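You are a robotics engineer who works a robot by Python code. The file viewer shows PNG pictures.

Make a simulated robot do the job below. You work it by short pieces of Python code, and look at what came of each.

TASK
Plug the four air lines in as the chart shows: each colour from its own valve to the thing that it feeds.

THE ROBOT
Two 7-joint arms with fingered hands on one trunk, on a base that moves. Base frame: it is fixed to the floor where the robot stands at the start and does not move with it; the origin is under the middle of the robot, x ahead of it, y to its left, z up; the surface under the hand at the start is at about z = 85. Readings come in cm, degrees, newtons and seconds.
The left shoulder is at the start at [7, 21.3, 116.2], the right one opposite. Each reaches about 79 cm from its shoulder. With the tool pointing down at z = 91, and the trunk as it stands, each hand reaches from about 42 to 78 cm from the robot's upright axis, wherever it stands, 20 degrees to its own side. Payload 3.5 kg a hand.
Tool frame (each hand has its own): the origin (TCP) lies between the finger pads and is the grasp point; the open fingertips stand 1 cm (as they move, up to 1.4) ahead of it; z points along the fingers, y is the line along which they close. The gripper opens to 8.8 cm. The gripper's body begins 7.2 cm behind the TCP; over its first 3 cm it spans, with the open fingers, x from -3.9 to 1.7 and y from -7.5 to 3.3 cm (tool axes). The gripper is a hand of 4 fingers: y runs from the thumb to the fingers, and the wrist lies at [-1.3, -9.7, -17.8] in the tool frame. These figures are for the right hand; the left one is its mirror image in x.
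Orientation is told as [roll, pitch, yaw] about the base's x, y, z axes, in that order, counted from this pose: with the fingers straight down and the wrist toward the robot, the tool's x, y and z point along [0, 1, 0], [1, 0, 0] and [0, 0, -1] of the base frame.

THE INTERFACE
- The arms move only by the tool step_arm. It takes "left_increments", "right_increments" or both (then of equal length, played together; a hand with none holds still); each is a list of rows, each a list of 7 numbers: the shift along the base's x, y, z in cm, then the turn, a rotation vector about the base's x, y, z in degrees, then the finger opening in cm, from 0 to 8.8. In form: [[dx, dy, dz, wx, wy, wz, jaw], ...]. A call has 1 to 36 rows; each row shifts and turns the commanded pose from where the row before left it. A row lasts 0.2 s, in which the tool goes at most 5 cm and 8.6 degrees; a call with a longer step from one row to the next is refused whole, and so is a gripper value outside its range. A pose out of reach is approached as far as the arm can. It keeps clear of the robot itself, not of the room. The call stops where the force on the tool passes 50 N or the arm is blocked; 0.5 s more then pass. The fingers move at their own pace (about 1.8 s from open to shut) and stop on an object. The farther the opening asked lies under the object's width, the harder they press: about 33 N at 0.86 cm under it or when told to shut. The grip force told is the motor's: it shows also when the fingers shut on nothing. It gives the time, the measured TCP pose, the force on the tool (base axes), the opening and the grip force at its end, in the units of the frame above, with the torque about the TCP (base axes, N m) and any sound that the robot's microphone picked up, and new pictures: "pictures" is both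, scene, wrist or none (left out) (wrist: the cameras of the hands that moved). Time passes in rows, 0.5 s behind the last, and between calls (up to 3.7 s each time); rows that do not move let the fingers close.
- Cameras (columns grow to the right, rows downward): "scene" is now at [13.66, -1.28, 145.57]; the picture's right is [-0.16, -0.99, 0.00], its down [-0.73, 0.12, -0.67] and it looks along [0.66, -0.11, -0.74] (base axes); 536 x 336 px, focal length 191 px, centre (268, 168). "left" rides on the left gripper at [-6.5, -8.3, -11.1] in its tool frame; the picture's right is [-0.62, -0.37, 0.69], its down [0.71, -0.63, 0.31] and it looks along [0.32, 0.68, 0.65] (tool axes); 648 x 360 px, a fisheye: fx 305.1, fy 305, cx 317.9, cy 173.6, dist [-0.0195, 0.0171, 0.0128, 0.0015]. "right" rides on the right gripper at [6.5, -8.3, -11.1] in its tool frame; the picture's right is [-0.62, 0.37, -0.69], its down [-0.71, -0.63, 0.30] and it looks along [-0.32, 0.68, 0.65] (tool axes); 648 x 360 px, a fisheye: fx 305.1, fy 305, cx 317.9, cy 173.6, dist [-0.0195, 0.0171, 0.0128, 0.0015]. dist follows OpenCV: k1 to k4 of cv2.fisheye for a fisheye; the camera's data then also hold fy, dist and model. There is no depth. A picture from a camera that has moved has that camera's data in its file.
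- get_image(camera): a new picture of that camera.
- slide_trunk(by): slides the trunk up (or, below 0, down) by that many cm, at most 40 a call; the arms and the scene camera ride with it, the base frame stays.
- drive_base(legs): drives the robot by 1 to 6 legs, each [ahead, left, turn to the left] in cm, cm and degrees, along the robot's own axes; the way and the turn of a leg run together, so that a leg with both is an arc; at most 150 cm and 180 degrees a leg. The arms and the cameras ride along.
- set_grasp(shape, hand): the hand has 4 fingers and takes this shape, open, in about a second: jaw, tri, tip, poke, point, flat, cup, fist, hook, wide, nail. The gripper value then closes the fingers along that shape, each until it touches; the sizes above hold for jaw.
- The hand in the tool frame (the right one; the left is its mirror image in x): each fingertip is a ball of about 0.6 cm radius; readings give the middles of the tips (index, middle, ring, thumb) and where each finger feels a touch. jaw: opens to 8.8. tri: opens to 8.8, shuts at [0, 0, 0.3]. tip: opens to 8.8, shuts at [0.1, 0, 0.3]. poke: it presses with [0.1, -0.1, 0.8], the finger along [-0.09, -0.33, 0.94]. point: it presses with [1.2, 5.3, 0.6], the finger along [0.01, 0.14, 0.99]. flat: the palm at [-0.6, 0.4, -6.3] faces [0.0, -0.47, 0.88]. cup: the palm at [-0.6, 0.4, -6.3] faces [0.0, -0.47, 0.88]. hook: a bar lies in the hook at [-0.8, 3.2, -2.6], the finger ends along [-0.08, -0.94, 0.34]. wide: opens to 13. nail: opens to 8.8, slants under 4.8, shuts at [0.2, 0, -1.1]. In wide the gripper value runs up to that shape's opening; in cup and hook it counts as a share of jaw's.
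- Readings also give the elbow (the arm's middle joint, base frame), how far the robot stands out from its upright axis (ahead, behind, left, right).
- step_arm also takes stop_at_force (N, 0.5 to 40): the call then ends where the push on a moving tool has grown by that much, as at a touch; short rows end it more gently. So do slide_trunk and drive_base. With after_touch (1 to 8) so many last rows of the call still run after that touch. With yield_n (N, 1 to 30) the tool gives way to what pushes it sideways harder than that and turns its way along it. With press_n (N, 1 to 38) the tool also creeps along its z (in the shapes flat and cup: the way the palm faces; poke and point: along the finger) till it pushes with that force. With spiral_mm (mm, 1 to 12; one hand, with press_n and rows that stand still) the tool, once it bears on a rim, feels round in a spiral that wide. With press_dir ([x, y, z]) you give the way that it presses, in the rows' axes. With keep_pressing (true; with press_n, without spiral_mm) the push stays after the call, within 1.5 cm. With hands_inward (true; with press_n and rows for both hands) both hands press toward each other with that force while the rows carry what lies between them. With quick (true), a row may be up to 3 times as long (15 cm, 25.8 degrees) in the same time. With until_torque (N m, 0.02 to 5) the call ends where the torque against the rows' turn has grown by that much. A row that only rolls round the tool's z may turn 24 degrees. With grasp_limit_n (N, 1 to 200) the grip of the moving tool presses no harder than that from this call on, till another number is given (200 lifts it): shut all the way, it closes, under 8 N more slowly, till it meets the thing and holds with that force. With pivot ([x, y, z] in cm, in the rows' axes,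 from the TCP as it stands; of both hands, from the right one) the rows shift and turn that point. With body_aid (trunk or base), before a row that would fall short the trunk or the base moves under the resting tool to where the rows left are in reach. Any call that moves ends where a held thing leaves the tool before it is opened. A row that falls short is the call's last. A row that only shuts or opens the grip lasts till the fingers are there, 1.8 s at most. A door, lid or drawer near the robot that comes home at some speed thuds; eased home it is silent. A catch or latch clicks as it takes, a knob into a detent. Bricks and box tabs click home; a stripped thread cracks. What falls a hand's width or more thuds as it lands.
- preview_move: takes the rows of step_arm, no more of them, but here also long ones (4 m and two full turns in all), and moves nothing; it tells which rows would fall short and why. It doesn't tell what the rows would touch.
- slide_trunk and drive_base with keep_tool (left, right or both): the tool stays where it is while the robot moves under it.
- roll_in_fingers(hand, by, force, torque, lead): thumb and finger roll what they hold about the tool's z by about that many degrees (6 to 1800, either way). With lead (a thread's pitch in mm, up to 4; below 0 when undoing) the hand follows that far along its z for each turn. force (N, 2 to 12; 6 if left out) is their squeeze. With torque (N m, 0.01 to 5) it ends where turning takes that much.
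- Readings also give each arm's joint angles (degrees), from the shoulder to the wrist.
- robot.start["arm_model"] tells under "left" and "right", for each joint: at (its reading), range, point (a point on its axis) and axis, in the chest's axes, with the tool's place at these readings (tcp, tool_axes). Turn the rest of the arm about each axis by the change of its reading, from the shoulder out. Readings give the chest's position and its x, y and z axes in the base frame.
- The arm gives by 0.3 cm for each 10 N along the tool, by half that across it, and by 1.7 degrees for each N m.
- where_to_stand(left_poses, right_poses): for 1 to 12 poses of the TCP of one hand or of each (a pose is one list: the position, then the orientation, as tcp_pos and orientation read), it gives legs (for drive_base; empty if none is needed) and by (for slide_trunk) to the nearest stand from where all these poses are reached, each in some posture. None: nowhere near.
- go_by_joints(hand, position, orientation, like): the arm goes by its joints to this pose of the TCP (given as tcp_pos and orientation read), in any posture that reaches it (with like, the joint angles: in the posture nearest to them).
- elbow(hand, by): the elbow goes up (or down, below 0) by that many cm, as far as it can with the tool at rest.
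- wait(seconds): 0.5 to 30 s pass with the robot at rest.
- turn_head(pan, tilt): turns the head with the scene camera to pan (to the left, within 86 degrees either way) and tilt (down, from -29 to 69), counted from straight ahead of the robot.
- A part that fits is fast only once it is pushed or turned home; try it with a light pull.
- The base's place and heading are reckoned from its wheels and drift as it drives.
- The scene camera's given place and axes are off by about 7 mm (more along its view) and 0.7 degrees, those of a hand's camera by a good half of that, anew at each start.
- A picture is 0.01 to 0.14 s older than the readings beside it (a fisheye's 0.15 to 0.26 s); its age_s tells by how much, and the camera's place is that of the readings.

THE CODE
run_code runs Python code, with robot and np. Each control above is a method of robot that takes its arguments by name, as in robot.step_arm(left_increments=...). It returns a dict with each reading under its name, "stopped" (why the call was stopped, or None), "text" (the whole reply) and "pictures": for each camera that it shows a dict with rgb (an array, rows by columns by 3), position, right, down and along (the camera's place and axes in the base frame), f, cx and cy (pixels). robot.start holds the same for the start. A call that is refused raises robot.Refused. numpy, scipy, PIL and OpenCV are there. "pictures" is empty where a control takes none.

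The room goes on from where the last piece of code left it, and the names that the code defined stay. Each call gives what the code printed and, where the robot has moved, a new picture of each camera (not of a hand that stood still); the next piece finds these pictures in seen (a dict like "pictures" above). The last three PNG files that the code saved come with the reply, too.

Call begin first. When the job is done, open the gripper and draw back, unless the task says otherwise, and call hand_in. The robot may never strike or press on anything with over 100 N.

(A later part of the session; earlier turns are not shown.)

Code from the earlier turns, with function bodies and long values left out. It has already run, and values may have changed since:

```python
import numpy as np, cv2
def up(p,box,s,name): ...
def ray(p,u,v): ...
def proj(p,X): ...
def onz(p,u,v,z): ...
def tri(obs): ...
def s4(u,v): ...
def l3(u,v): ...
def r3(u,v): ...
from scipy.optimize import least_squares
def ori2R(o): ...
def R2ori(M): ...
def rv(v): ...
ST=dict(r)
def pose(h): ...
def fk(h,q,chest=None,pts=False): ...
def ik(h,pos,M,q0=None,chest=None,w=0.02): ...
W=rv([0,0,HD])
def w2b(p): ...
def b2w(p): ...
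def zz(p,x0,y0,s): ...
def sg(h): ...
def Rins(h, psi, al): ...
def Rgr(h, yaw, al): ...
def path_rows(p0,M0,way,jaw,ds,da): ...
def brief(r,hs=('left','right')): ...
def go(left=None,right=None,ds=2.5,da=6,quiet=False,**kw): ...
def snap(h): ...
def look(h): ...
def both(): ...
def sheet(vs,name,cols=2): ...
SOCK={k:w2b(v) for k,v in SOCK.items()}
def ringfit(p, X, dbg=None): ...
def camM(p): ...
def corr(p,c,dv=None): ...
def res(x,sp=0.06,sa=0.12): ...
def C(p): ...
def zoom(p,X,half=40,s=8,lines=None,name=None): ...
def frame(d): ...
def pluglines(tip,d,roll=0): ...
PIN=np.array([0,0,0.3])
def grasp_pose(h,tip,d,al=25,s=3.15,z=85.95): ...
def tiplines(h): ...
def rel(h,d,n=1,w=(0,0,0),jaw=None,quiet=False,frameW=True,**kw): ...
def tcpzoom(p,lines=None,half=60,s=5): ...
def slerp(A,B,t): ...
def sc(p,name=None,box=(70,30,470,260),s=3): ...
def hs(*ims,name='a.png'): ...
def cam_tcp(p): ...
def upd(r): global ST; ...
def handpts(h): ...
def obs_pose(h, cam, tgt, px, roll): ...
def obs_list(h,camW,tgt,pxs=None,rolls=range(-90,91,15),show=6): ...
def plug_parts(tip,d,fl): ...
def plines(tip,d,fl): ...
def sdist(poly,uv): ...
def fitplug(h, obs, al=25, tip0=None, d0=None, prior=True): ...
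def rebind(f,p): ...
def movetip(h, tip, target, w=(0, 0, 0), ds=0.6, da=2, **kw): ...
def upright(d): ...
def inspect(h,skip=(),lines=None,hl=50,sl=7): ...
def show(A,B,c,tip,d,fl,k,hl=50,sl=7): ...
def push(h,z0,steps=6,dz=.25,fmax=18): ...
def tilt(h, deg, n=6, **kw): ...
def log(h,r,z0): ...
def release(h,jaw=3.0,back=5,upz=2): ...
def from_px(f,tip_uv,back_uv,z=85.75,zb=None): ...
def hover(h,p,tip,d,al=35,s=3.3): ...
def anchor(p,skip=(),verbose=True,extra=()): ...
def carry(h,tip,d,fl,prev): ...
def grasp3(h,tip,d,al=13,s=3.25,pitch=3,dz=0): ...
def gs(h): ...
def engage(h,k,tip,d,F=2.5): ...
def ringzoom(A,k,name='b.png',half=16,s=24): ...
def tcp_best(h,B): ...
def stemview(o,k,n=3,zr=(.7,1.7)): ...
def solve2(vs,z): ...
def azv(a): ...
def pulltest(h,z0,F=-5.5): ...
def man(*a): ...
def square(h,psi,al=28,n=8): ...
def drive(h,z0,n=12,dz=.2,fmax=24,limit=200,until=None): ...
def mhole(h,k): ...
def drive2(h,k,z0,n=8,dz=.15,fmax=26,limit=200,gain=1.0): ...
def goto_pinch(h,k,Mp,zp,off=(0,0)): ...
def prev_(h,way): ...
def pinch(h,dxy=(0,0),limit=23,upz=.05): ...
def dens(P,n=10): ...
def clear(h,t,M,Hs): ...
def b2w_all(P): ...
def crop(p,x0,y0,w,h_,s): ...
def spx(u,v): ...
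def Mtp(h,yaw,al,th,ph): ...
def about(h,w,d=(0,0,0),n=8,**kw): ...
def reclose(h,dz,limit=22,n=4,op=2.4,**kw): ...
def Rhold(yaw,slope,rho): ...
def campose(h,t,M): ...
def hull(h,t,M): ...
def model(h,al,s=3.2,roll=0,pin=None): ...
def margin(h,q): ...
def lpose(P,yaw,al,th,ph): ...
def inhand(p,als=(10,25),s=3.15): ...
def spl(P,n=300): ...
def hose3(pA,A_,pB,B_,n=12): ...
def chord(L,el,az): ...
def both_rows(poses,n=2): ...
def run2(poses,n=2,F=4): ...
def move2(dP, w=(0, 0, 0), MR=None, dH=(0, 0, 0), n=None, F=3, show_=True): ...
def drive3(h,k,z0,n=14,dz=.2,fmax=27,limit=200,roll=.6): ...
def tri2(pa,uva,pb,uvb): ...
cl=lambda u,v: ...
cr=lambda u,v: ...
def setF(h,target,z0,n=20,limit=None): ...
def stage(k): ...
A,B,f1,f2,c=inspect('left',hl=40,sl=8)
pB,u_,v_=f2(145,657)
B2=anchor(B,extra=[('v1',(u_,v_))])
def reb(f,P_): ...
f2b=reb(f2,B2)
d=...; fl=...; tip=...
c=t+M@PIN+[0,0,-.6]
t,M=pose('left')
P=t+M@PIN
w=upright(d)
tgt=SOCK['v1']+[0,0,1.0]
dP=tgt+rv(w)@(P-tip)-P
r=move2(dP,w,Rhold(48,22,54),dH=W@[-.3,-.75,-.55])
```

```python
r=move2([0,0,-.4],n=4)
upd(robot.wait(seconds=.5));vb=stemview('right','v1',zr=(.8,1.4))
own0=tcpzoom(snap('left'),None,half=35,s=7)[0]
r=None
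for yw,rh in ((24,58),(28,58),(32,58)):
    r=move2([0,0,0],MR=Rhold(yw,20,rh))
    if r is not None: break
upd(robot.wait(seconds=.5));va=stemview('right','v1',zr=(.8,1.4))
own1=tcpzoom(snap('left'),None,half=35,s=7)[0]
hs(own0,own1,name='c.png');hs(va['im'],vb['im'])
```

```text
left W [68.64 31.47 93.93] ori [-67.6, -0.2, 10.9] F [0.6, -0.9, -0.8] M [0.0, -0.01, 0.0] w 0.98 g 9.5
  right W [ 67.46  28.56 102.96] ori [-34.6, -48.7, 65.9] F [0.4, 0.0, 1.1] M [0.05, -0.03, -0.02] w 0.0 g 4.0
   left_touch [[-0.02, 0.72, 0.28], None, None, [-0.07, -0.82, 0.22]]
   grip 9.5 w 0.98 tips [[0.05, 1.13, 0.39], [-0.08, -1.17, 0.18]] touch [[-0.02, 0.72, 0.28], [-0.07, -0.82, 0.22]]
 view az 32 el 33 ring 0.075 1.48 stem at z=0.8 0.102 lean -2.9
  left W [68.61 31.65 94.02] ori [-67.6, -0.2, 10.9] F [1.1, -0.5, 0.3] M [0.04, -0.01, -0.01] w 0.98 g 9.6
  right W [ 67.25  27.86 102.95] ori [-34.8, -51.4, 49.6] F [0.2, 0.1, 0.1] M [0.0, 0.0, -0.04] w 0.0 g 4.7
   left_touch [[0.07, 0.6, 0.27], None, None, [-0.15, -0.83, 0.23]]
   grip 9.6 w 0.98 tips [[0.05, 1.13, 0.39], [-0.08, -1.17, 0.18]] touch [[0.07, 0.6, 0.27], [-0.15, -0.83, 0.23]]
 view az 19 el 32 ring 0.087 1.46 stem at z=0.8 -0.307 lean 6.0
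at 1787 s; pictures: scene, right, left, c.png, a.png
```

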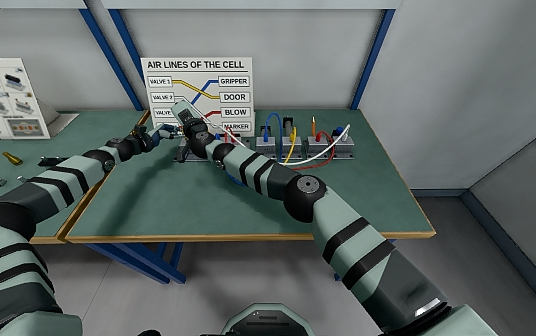

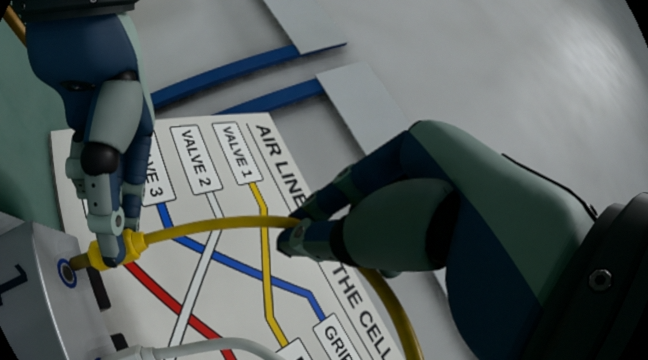

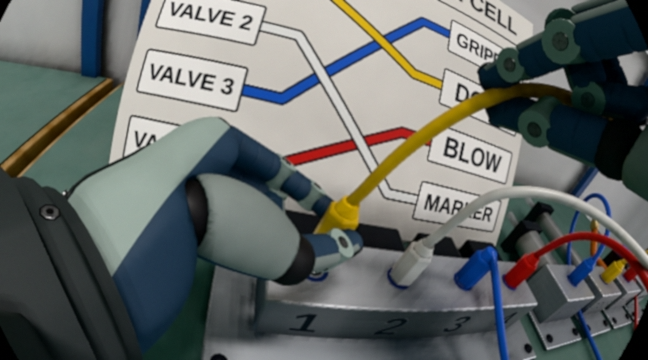

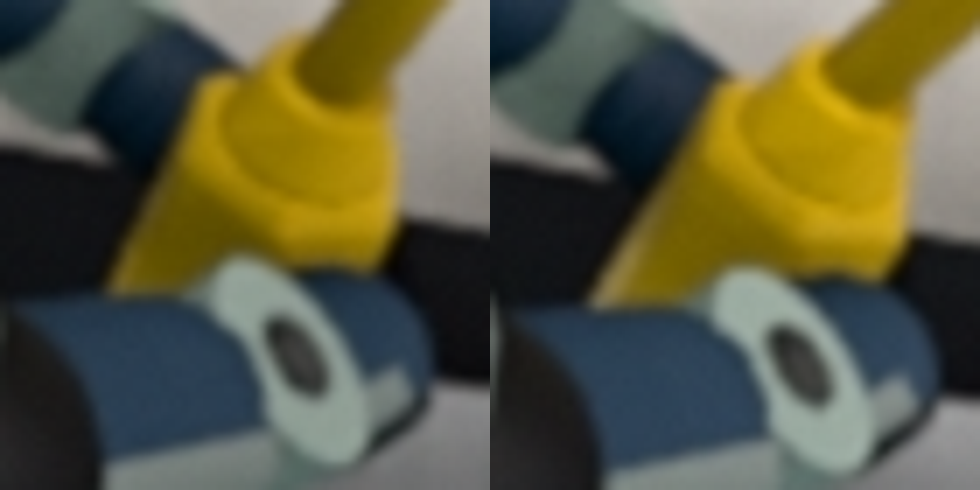

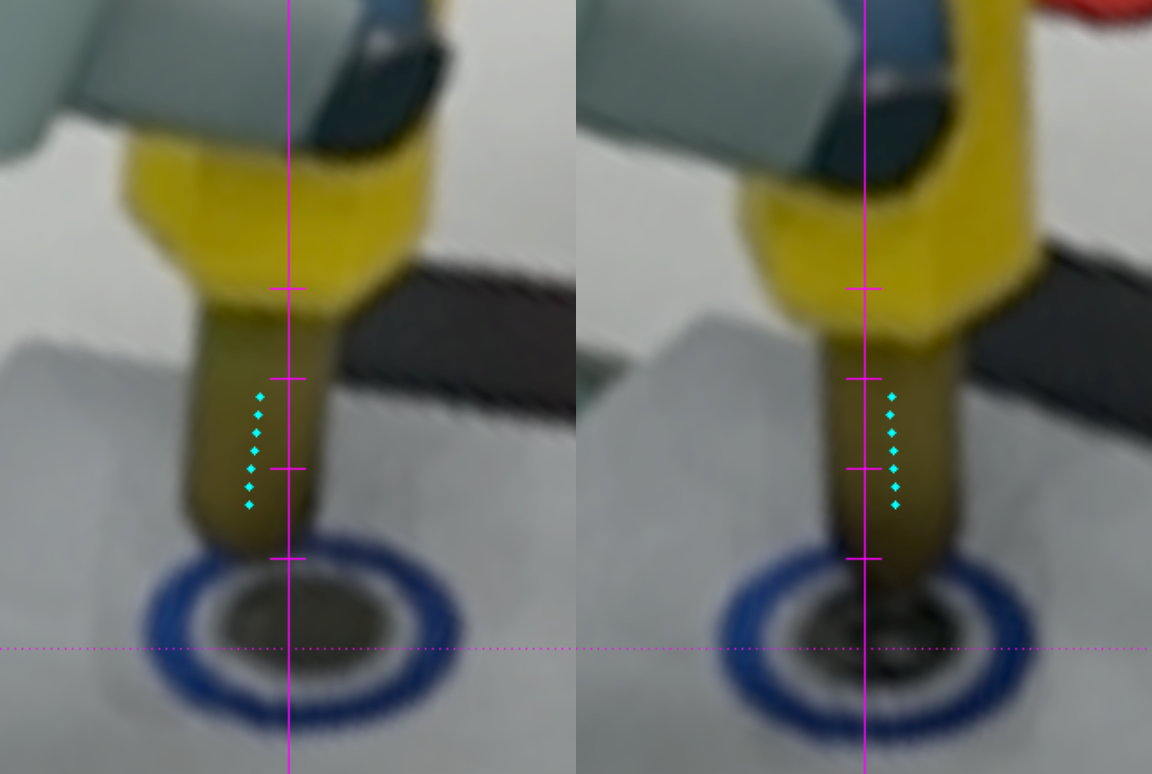

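```python
r=move2([0,0,0],MR=Rhold(48,22,54))
upd(robot.wait(seconds=.5));vb=stemview('right','v1',zr=(.8,1.4))
A,B,f1,f2,c=inspect('left',hl=44,sl=8)
hs(vb['im'],name='c.png')
```

```text
left W [68.61 31.65 93.99] ori [-67.6, -0.2, 10.9] F [-0.3, 0.6, -0.5] M [0.01, -0.01, 0.0] w 1.07 g 9.4
  right W [ 67.2   28.02 102.81] ori [-34.7, -48.7, 65.8] F [0.4, -0.3, -0.9] M [0.02, -0.02, -0.02] w 0.0 g 3.9
   left_touch [[-0.06, 0.85, 0.3], None, None, [-0.03, -0.76, 0.22]]
   grip 9.4 w 1.07 tips [[0.05, 1.13, 0.39], [-0.08, -1.17, 0.18]] touch [[-0.06, 0.85, 0.3], [-0.03, -0.76, 0.22]]
 view az 32 el 32 ring -0.057 1.48 stem at z=0.8 -0.3 lean 5.3
anchor right [] corr [0. 0. 0. 0. 0. 0.]
anchor left [] corr [0. 0. 0. 0. 0. 0.]
at 1795 s; pictures: scene, right, a.png, c.png
```

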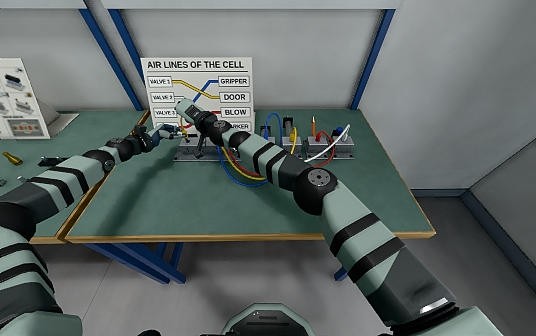

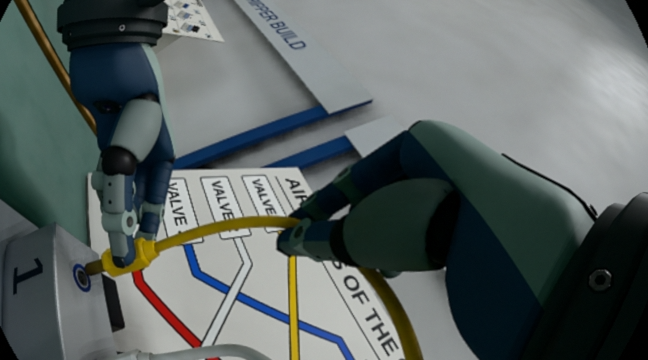

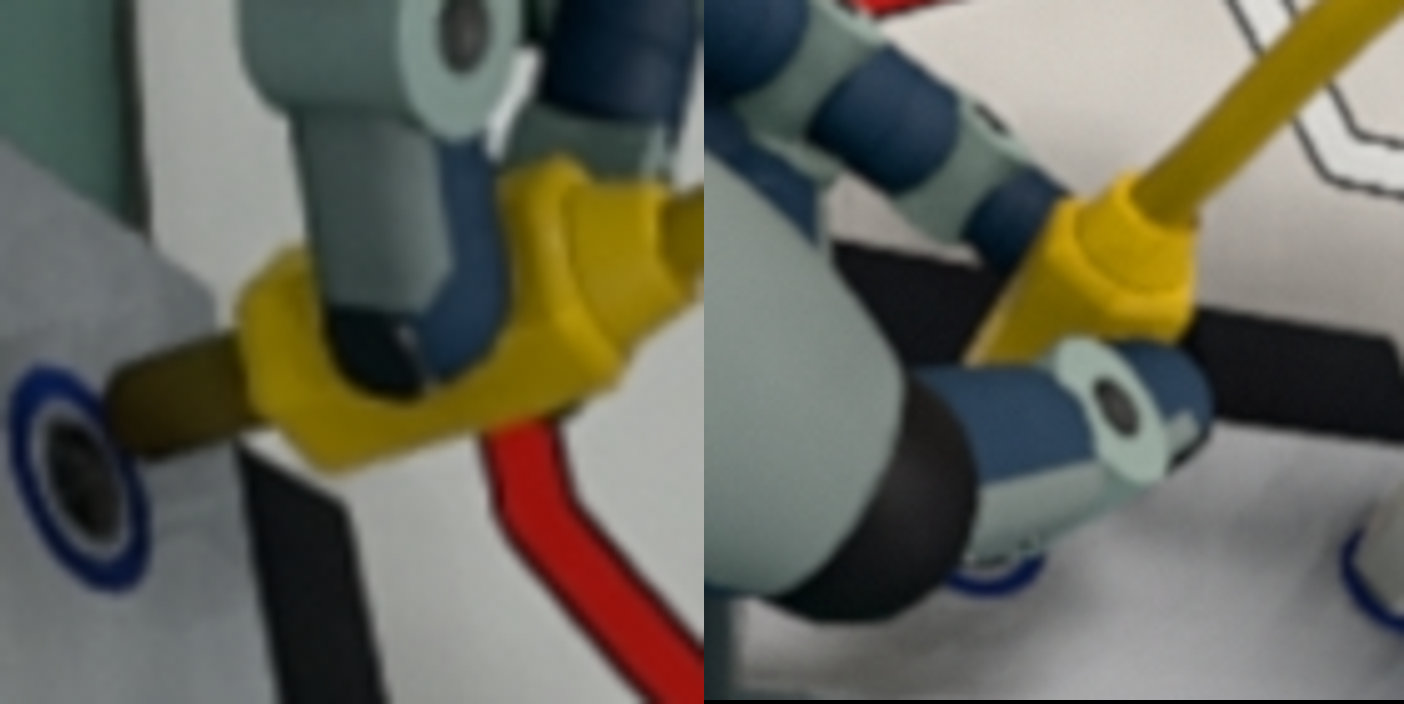

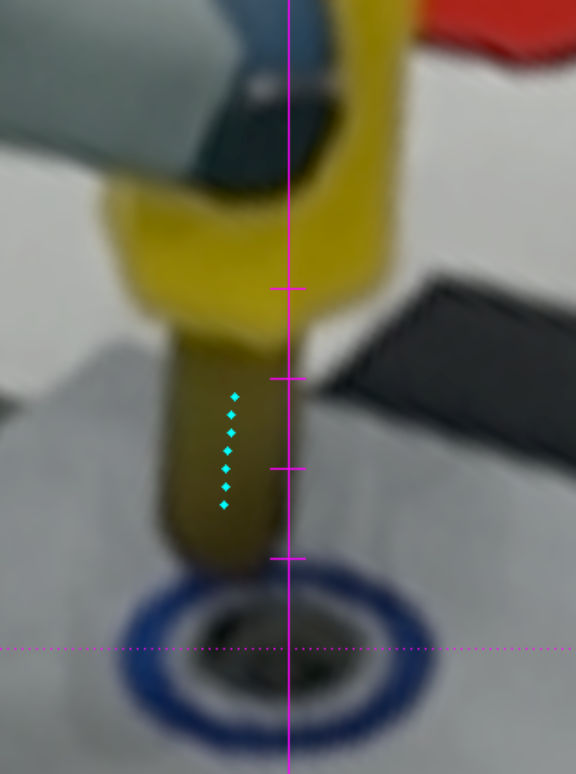

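```python
th_=np.linspace(0,2*np.pi,60);RING=lambda k,r_=.88:SOCK[k]+r_*np.stack([np.cos(th_),np.sin(th_),0*th_],1)
A2=anchor(A,extra=[('v1',f1(80,479)[1:])])
pts=np.array([f2(u-704,v)[1:] for u,v in((948,579),(965,590),(995,596),(1025,587),(1043,563))])
o=least_squares(lambda x:[sdist(proj(B,RING('v1'))+x,q) for q in pts],[0.01,0.01],diff_step=None,jac='3-point');print(o.x,o.fun)
B2=anchor(B,extra=[('v1',proj(B,SOCK['v1'])+o.x)])
f1b=reb(f1,A2);f2b=reb(f2,B2)
tip,d,fl=fitplug('left',[(f1b,'tip',140,408),(f1b,'stem',185,343),(f1b,'stem',205,448),(f1b,'hex',330,473),(f1b,'hex',480,432),(f1b,'hex',612,388),(f1b,'hex',280,249),(f1b,'hex',560,154),(f1b,'hex',237,310),
  (f2b,'col',452,205),(f2b,'hex',358,203),(f2b,'hex',262,360),(f2b,'hex',492,285),(f2b,'hex',480,330)],al=17)
print((tip-SOCK['v1'])@W)
t,M=pose('left');c=t+M@PIN+[0,0,-1.2]
hs(zoom(A2,c,45,7,plines(tip,d,fl)+[RING('v1')])[0],zoom(B2,c,45,7,plines(tip,d,fl)+[RING('v1')])[0])
```

```text
anchor right [('v1', [-0.7, -1.0], 1.0)] corr [ 0.03 -0.05  0.02 -0.03 -0.02 -0.01]
[ 2.6  -1.08] [ 0.6  -0.04 -0.39 -0.19  0.4 ]
anchor left [('v1', [2.6, -1.1], 1.0)] corr [-0.03  0.14 -0.07  0.02  0.01  0.  ]
tip W [68.84 31.73 90.53] dir W [ 0.03  0.1  -0.99] tilt 5.8 | tool tip [3.2  0.23 1.33] dir [0.95 0.06 0.31] sd [0.05 0.03 0.02 0.01 0.01]
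  res [-0.7  1.3 -2.3 -2.5  0.6 -1.   0.   0.4  0.2  0.5  3.1 -0.7 -0.7  0.4  0.  -1.  -0.2 -0.1 -0.   1. ]
[0.04 0.36 0.58]
at 1795 s; pictures: a.png
```

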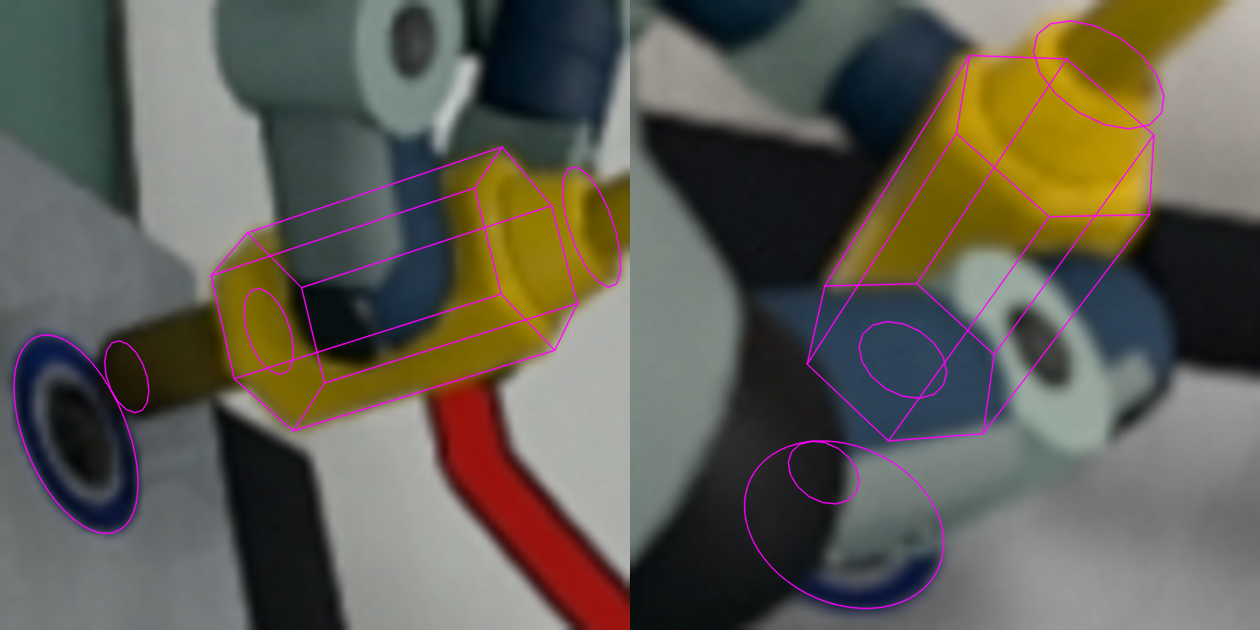

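```python
d_est=W@np.array([-.0,.092,-1]);d_est/=np.linalg.norm(d_est)
tip_est=SOCK['v1']+W@[-.1,.30,.58]
t,M=pose('left');P=t+M@PIN;w=upright(d_est)
dP=SOCK['v1']+[0,0,.55]+rv(w)@(P-tip_est)-P;print(dP@W,w@W)
r=move2(dP,w,dH=W@[-.1,.45,.1],n=5)
upd(robot.wait(seconds=1));vb=stemview('right','v1',zr=(.7,1.3))
hs(vb['im'],tcpzoom(snap('left'),None,half=35,s=7)[0])
```

```text
[ 0.1   0.01 -0.02] [-5.26  0.    0.  ]
  left W [68.66 31.48 93.79] ori [-72.8, 1.9, 10.8] F [-0.5, 0.0, -0.8] M [0.0, 0.0, 0.0] w 1.15 g 9.9
  right W [ 67.25  28.53 102.95] ori [-34.7, -48.7, 65.8] F [-0.1, 0.6, -0.2] M [0.0, -0.04, 0.0] w 0.0 g 3.4
   left_touch [[0.09, 0.7, 0.34], None, None, [-0.08, -0.82, 0.19]]
   grip 9.9 w 1.15 tips [[-0.14, 0.95, 0.32], [-0.08, -1.17, 0.18]] touch [[0.09, 0.7, 0.34], [-0.08, -0.82, 0.19]]
 view az 31 el 33 ring 0.055 1.48 stem at z=0.7 0.036 lean -1.7
at 1803 s; pictures: scene, right, left, a.png
```

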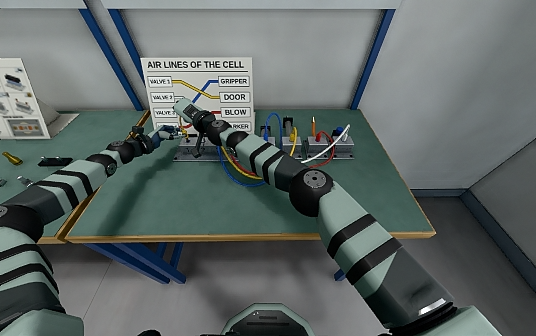

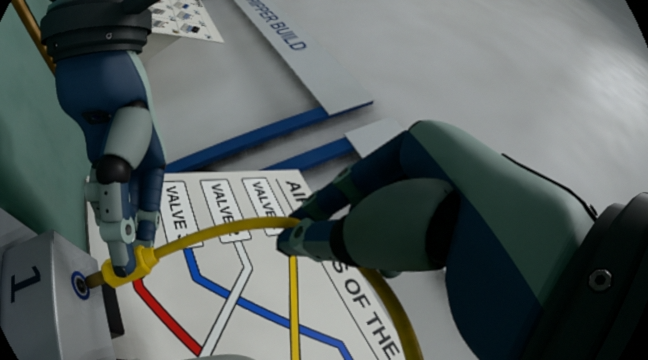

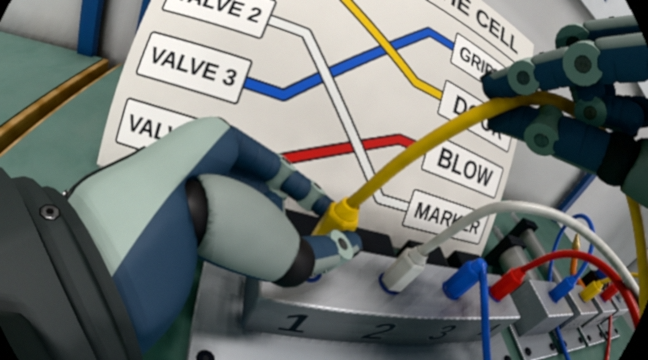

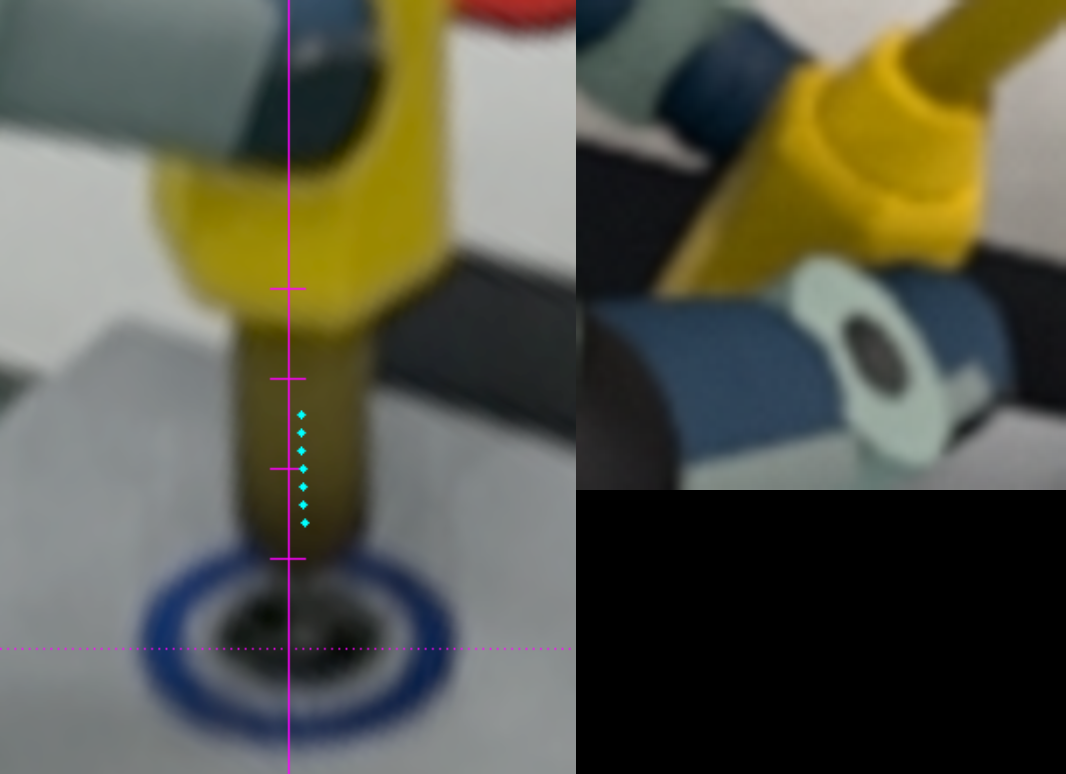

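```python
z0=93.32
r=move2([0,0,-.3],n=3,F=2.5,show_=False)
upd(robot.wait(seconds=.5));va=stemview('right','v1',zr=(.5,1.0))
if abs(va['off'](.6))<.08:
    r=move2([0,0,-.85],n=10,F=2.5);log('left',r,z0)
    upd(robot.wait(seconds=.5));log('left',ST,z0)
vb=stemview('right','v1',zr=(.1,.5))
hs(va['im'],vb['im'],tcpzoom(snap('left'),None,half=35,s=7)[0])
```

```text
view az 31 el 32 ring 0.147 1.48 stem at z=0.5 0.068 lean -3.9
  left W [68.72 31.62 92.76] ori [-72.8, 1.9, 10.8] F [-1.2, -0.6, 2.0] M [0.04, 0.04, -0.01] w 1.12 g 13.1
  right W [ 67.09  28.42 101.86] ori [-34.7, -48.7, 65.8] F [0.6, -0.3, -0.1] M [-0.01, 0.0, 0.02] w 0.0 g 3.7
  STOPPED stopped in row 10 (left hand): the force on the tool changed by as much as was asked; the commanded pose now lies on the row's line, as far along as the tool got
   left_touch [[-0.09, 0.68, 0.35], None, None, [-0.19, -0.84, 0.16]]
   grip 13.1 w 1.12 tips [[-0.14, 0.95, 0.32], [-0.08, -1.17, 0.18]] touch [[-0.09, 0.68, 0.35], [-0.19, -0.84, 0.16]]
W [68.72 31.62 92.76] depth 0.56 F [-1.1 -0.8  2. ] M [ 0.03  0.05 -0.01] g 13.1  [-0.14, 0.95, 0.32] [-0.08, -1.17, 0.18] [] stopped in row 10 (left hand): the force on the tool changed by as much as was asked; the commanded pose now lies on the row's line, as far along as the tool got
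W [68.73 31.61 92.79] depth 0.53 F [-1.4  0.5  1.7] M [-0.01  0.01  0.  ] g 9.6  [-0.14, 0.95, 0.32] [-0.06, -1.35, 0.19] [] 
 view az 31 el 30 ring 0.053 1.46 stem at z=0.1 0.0 lean -3.6
at 1813 s; pictures: scene, right, left, a.png
```

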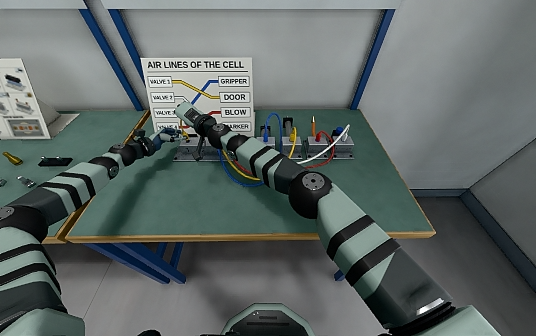

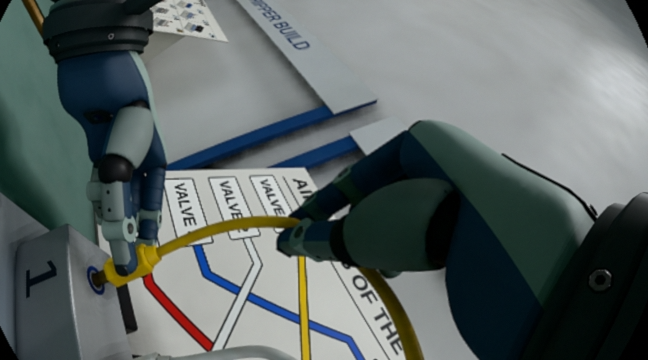

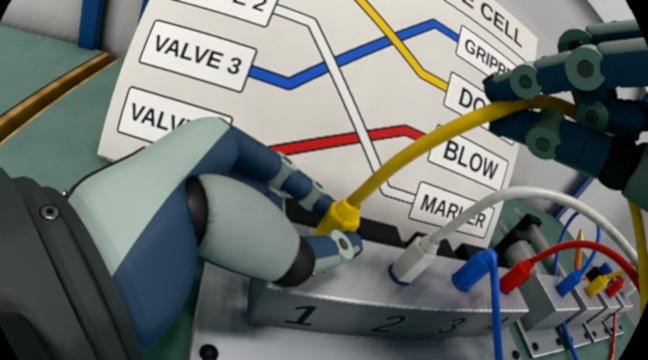

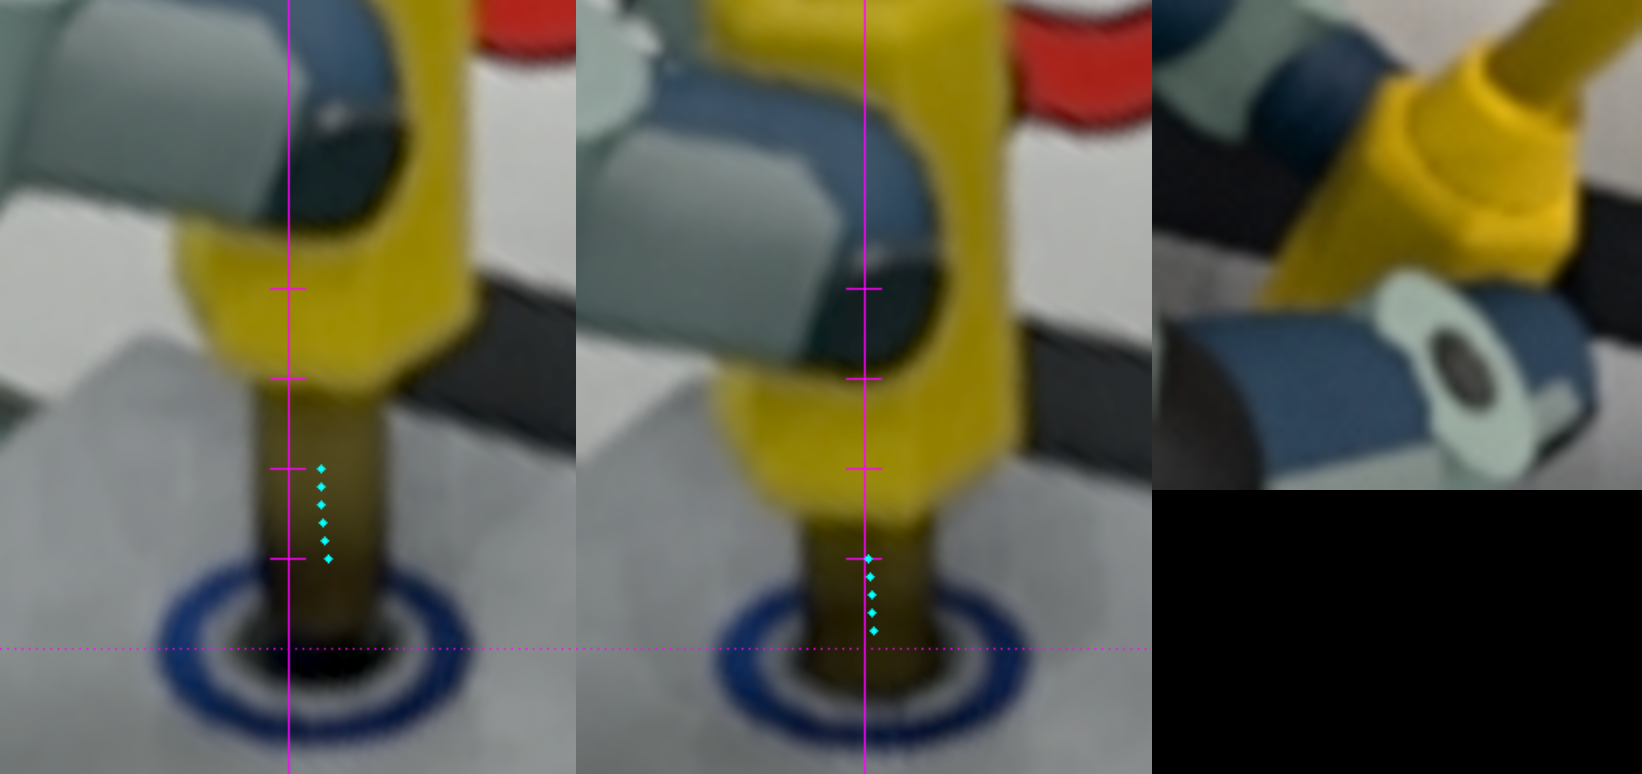

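```python
h='left'
r=drive(h,z0,n=3,dz=.16,fmax=5,limit=21)
r=tilt(h,6,n=4,quiet=True);log(h,r,z0)
r=drive(h,z0,n=6,dz=.16,fmax=7,limit=22)
vb=stemview('right','v1',zr=(.1,.5))
hs(vb['im'],tcpzoom(snap('left'),None,half=45,s=7)[0])
```

```text
W [68.6  31.71 92.88] depth 0.44 F [0.3 0.5 3.2] M [-0.01  0.02 -0.01] g 14.6  [-0.14, 0.95, 0.32] [-0.11, -1.26, 0.25] [] 
W [68.67 31.7  92.79] depth 0.53 F [-0.   0.3  4.3] M [-0.03 -0.06  0.01] g 21.1  [-0.14, 0.95, 0.32] [-0.11, -1.26, 0.25] [] 
W [68.7  31.73 92.6 ] depth 0.72 F [-0.6 -0.8  5.7] M [-0.01 -0.03  0.01] g 20.8  [-0.14, 0.95, 0.32] [-0.17, -1.08, 0.19] [] 
W [68.72 31.41 92.48] depth 0.84 F [-0.5 -1.1  3.1] M [-0.04 -0.02  0.  ] g 21.0  [-0.14, 0.95, 0.32] [-0.17, -1.08, 0.19] [] 
W [68.69 31.36 92.45] depth 0.87 F [ 0.3 -0.8  5.4] M [-0.03 -0.09  0.01] g 22.0  [-0.14, 0.95, 0.32] [-0.12, -1.07, 0.24] [] 
W [68.64 31.52 92.45] depth 0.87 F [-0.3 -2.5  7.9] M [-0.05 -0.06  0.  ] g 22.3  [-0.14, 0.95, 0.32] [-0.19, -1.07, 0.21] [] 
 view az 31 el 30 ring 0.051 1.48 stem at z=0.1 0.058 lean 4.7
at 1816 s; pictures: scene, left, a.png
```

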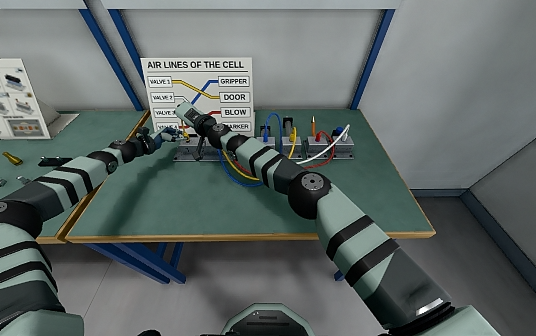

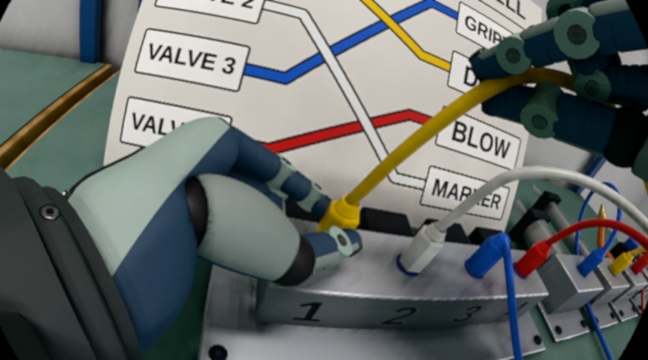

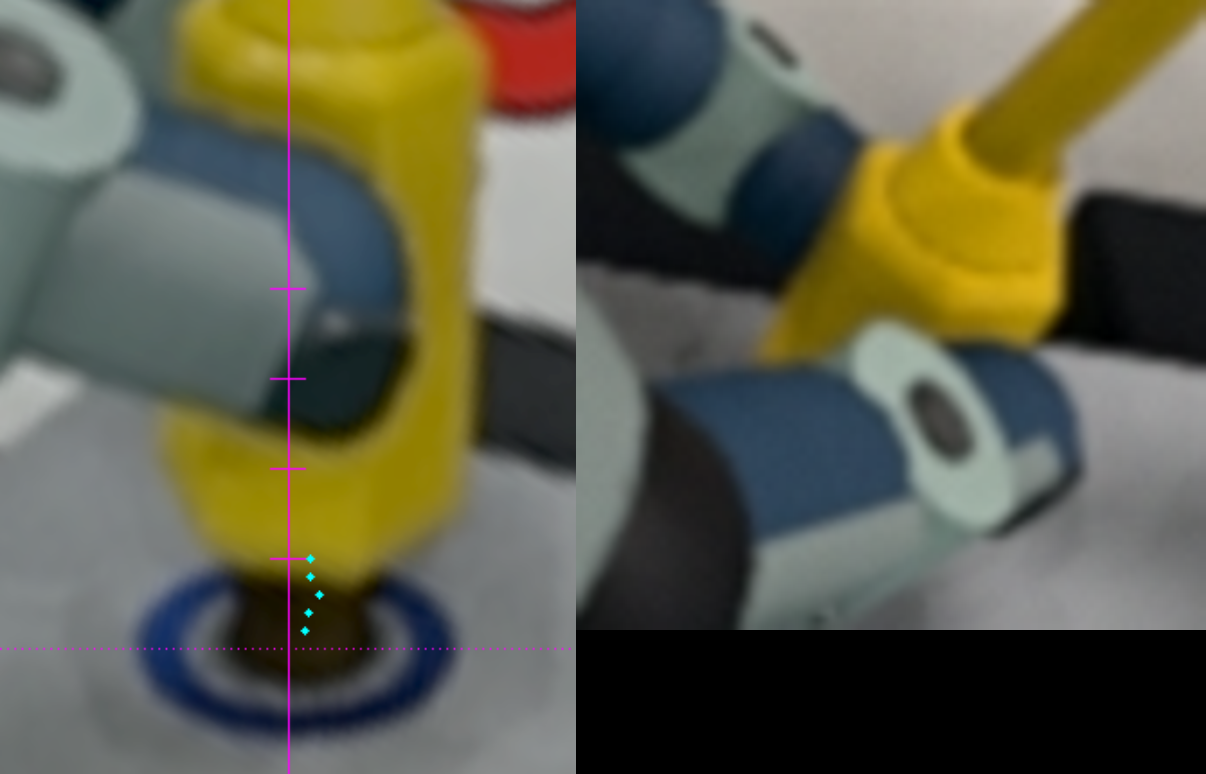

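```python
rel('right',[0,0,-.5],3,quiet=True,grasp_limit_n=4)
r=rel(h,[0,0,.5],3,quiet=True,grasp_limit_n=8);log(h,r,z0)
rel(h,[0,0,0],3,jaw=2.4,quiet=True);gs(h)
Mp=Rins(h,70,32); hd=Mp[:,2].copy();hd[2]=0;hd/=np.linalg.norm(hd); Mp=rv(hd*4)@Mp
print(clear('right',*pose('right'),[hull(h,SOCK['v1']+[0,0,2.75]-Mp@[0,-.1,.25],Mp)]))
goto_pinch(h,'v1',Mp,2.75,off=(-.1,-.05))
i0=stemview('right','v1',zr=(.1,.5))['im']
for lim in (7,15):
    r=rel(h,[0,0,0],3,jaw=0.0,quiet=True,grasp_limit_n=lim);gs(h);log(h,r,z0)
t,M=pose(h)
for c_ in ST.get(h+'_touch',[]):
    if c_: print(((t+M@np.array(c_)-SOCK['v1'])@W).round(2))
va=stemview('right','v1',zr=(.1,.5));pl=snap(h);hs(i0,va['im'],tcpzoom(pl,plines(*model(h,32,3.6,0)),half=55,s=7)[0])
```

```text
W [68.68 31.5  92.53] depth 0.79 F [-0.7  0.1  0. ] M [-0.01  0.01  0.01] g 3.9  [-0.14, 0.95, 0.32] [0.14, -1.23, 0.11] [] 
   grip 0.0 w 2.56 tips [[-0.02, 1.75, 0.32], [-0.07, -1.8, 0.21]] touch []
[5.5]
pinch offset [-0.16 -0.06  2.83] [0.0, 0.7, -0.4] None
 view az 31 el 29 ring 0.116 1.45 stem at z=0.1 0.036 lean -9.7
   grip 7.2 w 1.24 tips [[-0.01, 1.1, 0.31], [0.0, -1.17, 0.29]] touch [[-0.13, 0.8, 0.27], [-0.02, -0.8, 0.29]]
W [68.64 31.53 92.9 ] depth 0.42 F [-0.1 -0.4  0.1] M [-0.01  0.01 -0.02] g 7.2  [-0.01, 1.1, 0.31] [0.0, -1.17, 0.29] [] 
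   grip 15.1 w 1.25 tips [[-0.15, 1.06, 0.27], [-0.02, -1.1, 0.14]] touch [[-0.13, 0.79, 0.21], [-0.01, -0.71, 0.17]]
W [68.63 31.52 92.88] depth 0.44 F [-1.5  0.  -0.1] M [-0.01  0.05  0.  ] g 15.1  [-0.15, 1.06, 0.27] [-0.02, -1.1, 0.14] [] 
[0.65 0.19 2.99]
[-0.78 -0.23  2.8 ]
 view az 31 el 29 ring 0.109 1.47 stem at z=0.1 0.037 lean -12.2
at 1824 s; pictures: scene, right, left, a.png
```

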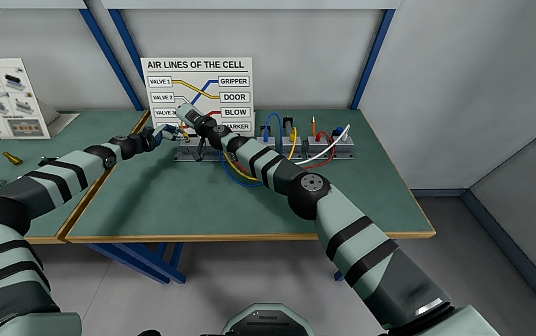

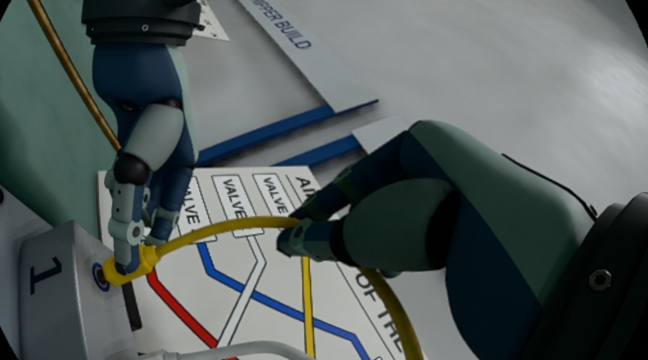

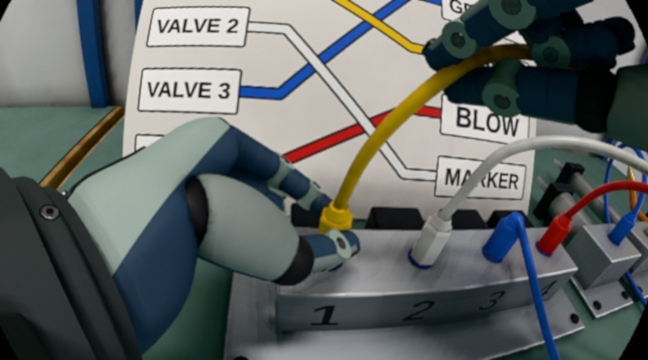

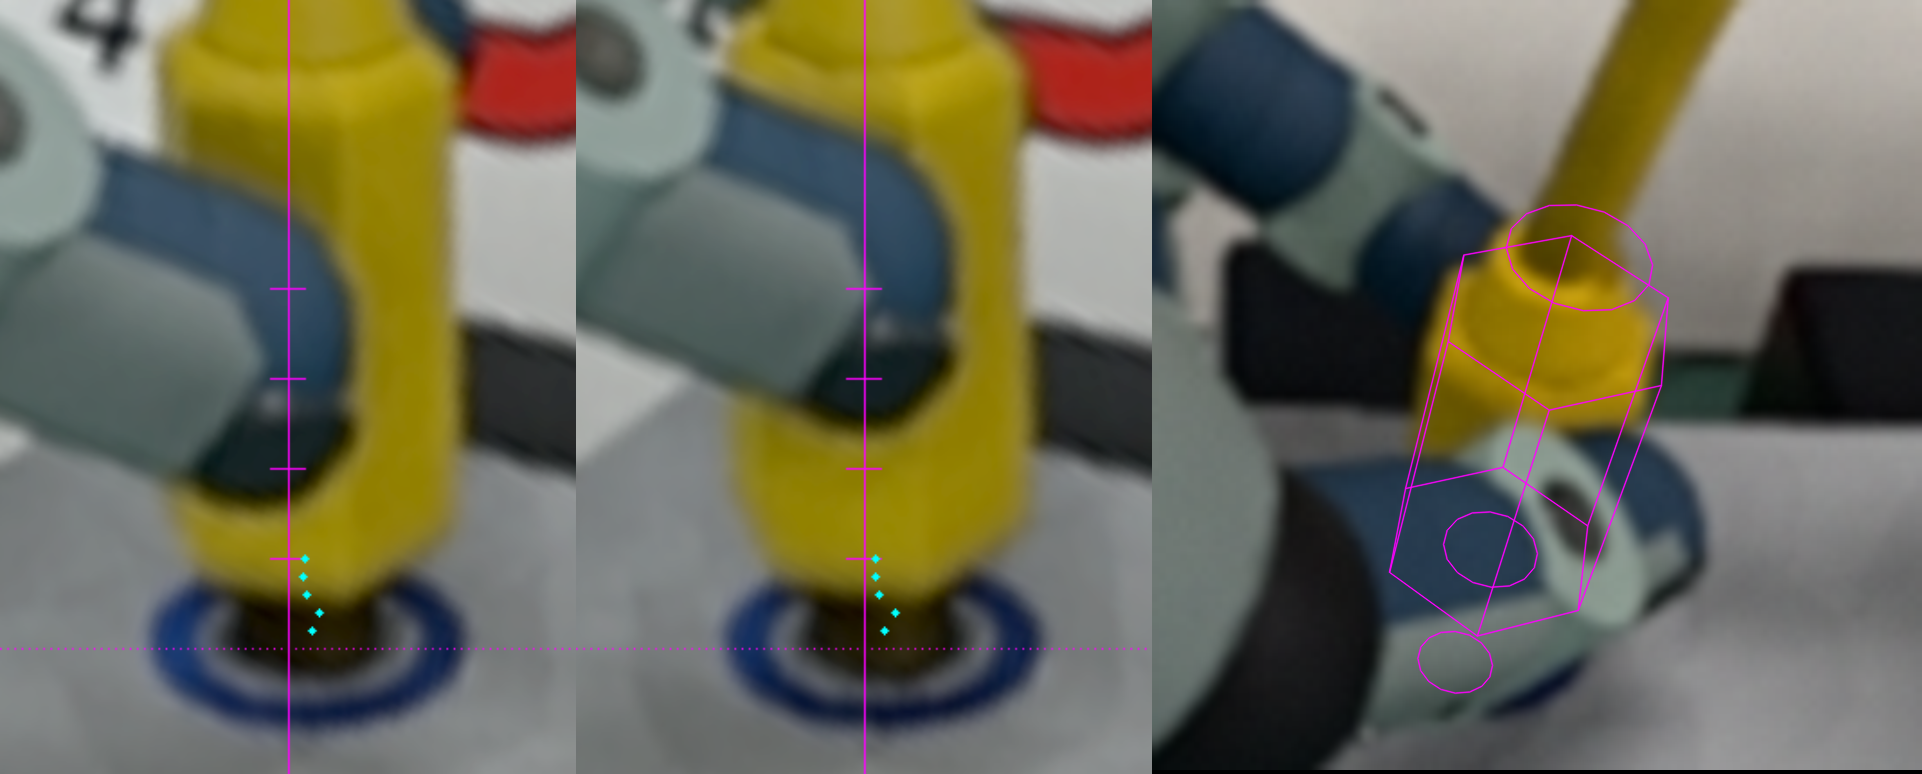

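```python
z0=93.85
r=rel(h,[-.04,0,-.1],1,quiet=True,grasp_limit_n=24);log(h,r,z0)
r=drive3(h,'v1',z0,n=18,fmax=26)
if r.get('heard'): r=drive3(h,'v1',z0,n=4,fmax=16,roll=.3)
i1=stemview('right','v1',zr=(.1,.5))['im']
hs(i1,tcpzoom(snap('left'),None,half=45,s=7)[0])
```

```text
W [68.63 31.52 92.87] depth 0.98 F [-0.4 -0.1 -1. ] M [ 0.01  0.02 -0.04] g 23.4  [-0.12, 0.95, 0.28] [-0.02, -1.1, 0.14] [] 
W [68.7  31.51 92.66] depth 1.19 F [-1.2 -1.4  2.5] M [ 0.01  0.01 -0.03] g 33.0  [-0.06, 1.18, 0.3] [-0.05, -1.01, 0.21] [] 
      roll 0.0 Mhole [ 0.06 -0.02]
W [68.67 31.5  92.61] depth 1.24 F [-0.7  0.2  4.1] M [0.   0.   0.03] g 32.9  [-0.06, 1.18, 0.3] [-0.05, -1.01, 0.21] [] 
      roll 0.7 Mhole [-0.   -0.02]
W [68.63 31.49 92.54] depth 1.31 F [-1.5 -0.7  5.7] M [-0.02  0.02  0.  ] g 32.8  [-0.06, 1.18, 0.3] [-0.33, -1.03, 0.25] [] 
      roll 0.9 Mhole [ 0.   -0.02]
W [68.6  31.49 92.49] depth 1.36 F [-2.2 -0.3  7. ] M [-0.01  0.01  0.01] g 33.0  [-0.06, 1.18, 0.3] [-0.33, -1.03, 0.25] [] 
      roll 0.9 Mhole [ 0.01 -0.04]
W [68.48 31.45 92.49] depth 1.36 F [-0.4 -0.5  8.7] M [-0.01 -0.01  0.  ] g 32.9  [-0.06, 1.18, 0.3] [-0.33, -1.03, 0.25] [] 
      roll 1.3 Mhole [0.01 0.  ]
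W [68.47 31.45 92.44] depth 1.41 F [-0.8  0.3 10.7] M [-0.04 -0.03 -0.02] g 33.1  [-0.06, 1.18, 0.3] [-0.22, -0.99, 0.21] [] 
      roll 0.6 Mhole [-0.04 -0.01]
W [68.63 31.54 92.34] depth 1.51 F [-1.8 -0.8 12.9] M [-0.04  0.01  0.  ] g 32.3  [-0.06, 1.18, 0.3] [-0.22, -0.99, 0.21] [] 
      roll 0.6 Mhole [ 0.   -0.02]
W [68.58 31.38 92.3 ] depth 1.55 F [-1.9 -1.  15.2] M [-0.    0.01  0.04] g 33.1  [-0.06, 1.18, 0.3] [-0.22, -0.99, 0.21] [] 
      roll 0.9 Mhole [ 0.03 -0.01]
W [68.57 31.38 92.26] depth 1.59 F [-2.4 -1.2 16.9] M [-0.02  0.02 -0.04] g 33.1  [-0.06, 1.18, 0.3] [-0.22, -0.99, 0.21] [] 
      roll 0.9 Mhole [ 0.01 -0.01]
W [68.46 31.32 91.9 ] depth 1.95 F [-2.5 -0.7 15.4] M [-0.07  0.04 -0.01] g 32.8  [-0.05, 1.2, 0.26] [-0.25, -0.97, 0.22] [] 
      roll 0.9 Mhole [-0.06  0.03]
W [68.42 31.31 91.87] depth 1.98 F [-0.7 -0.6 17.7] M [-0.04 -0.02  0.03] g 32.3  [-0.05, 1.2, 0.26] [-0.29, -0.85, 0.03] [] 
      roll -0.2 Mhole [-0.03  0.03]
W [68.41 31.38 91.77] depth 2.08 F [-1.3  0.1 16.3] M [-0.   -0.11 -0.04] g 32.4 snap [-0.05, 1.2, 0.26] [-0.59, -0.8, 0.09] [] 
      roll -0.1 Mhole [-0.   -0.08]
W [68.29 31.42 91.55] depth 2.3 F [-1.4 -0.4 17.3] M [ 0.06 -0.17 -0.03] g 33.1  [-0.1, 1.34, 0.28] [-0.68, -0.72, 0.08] [] 
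      roll 0.3 Mhole [ 0.08 -0.11]
 view az 31 el 29 ring nan nan stem at z=0.1 nan lean -4.7
at 1832 s; pictures: scene, left, a.png
```

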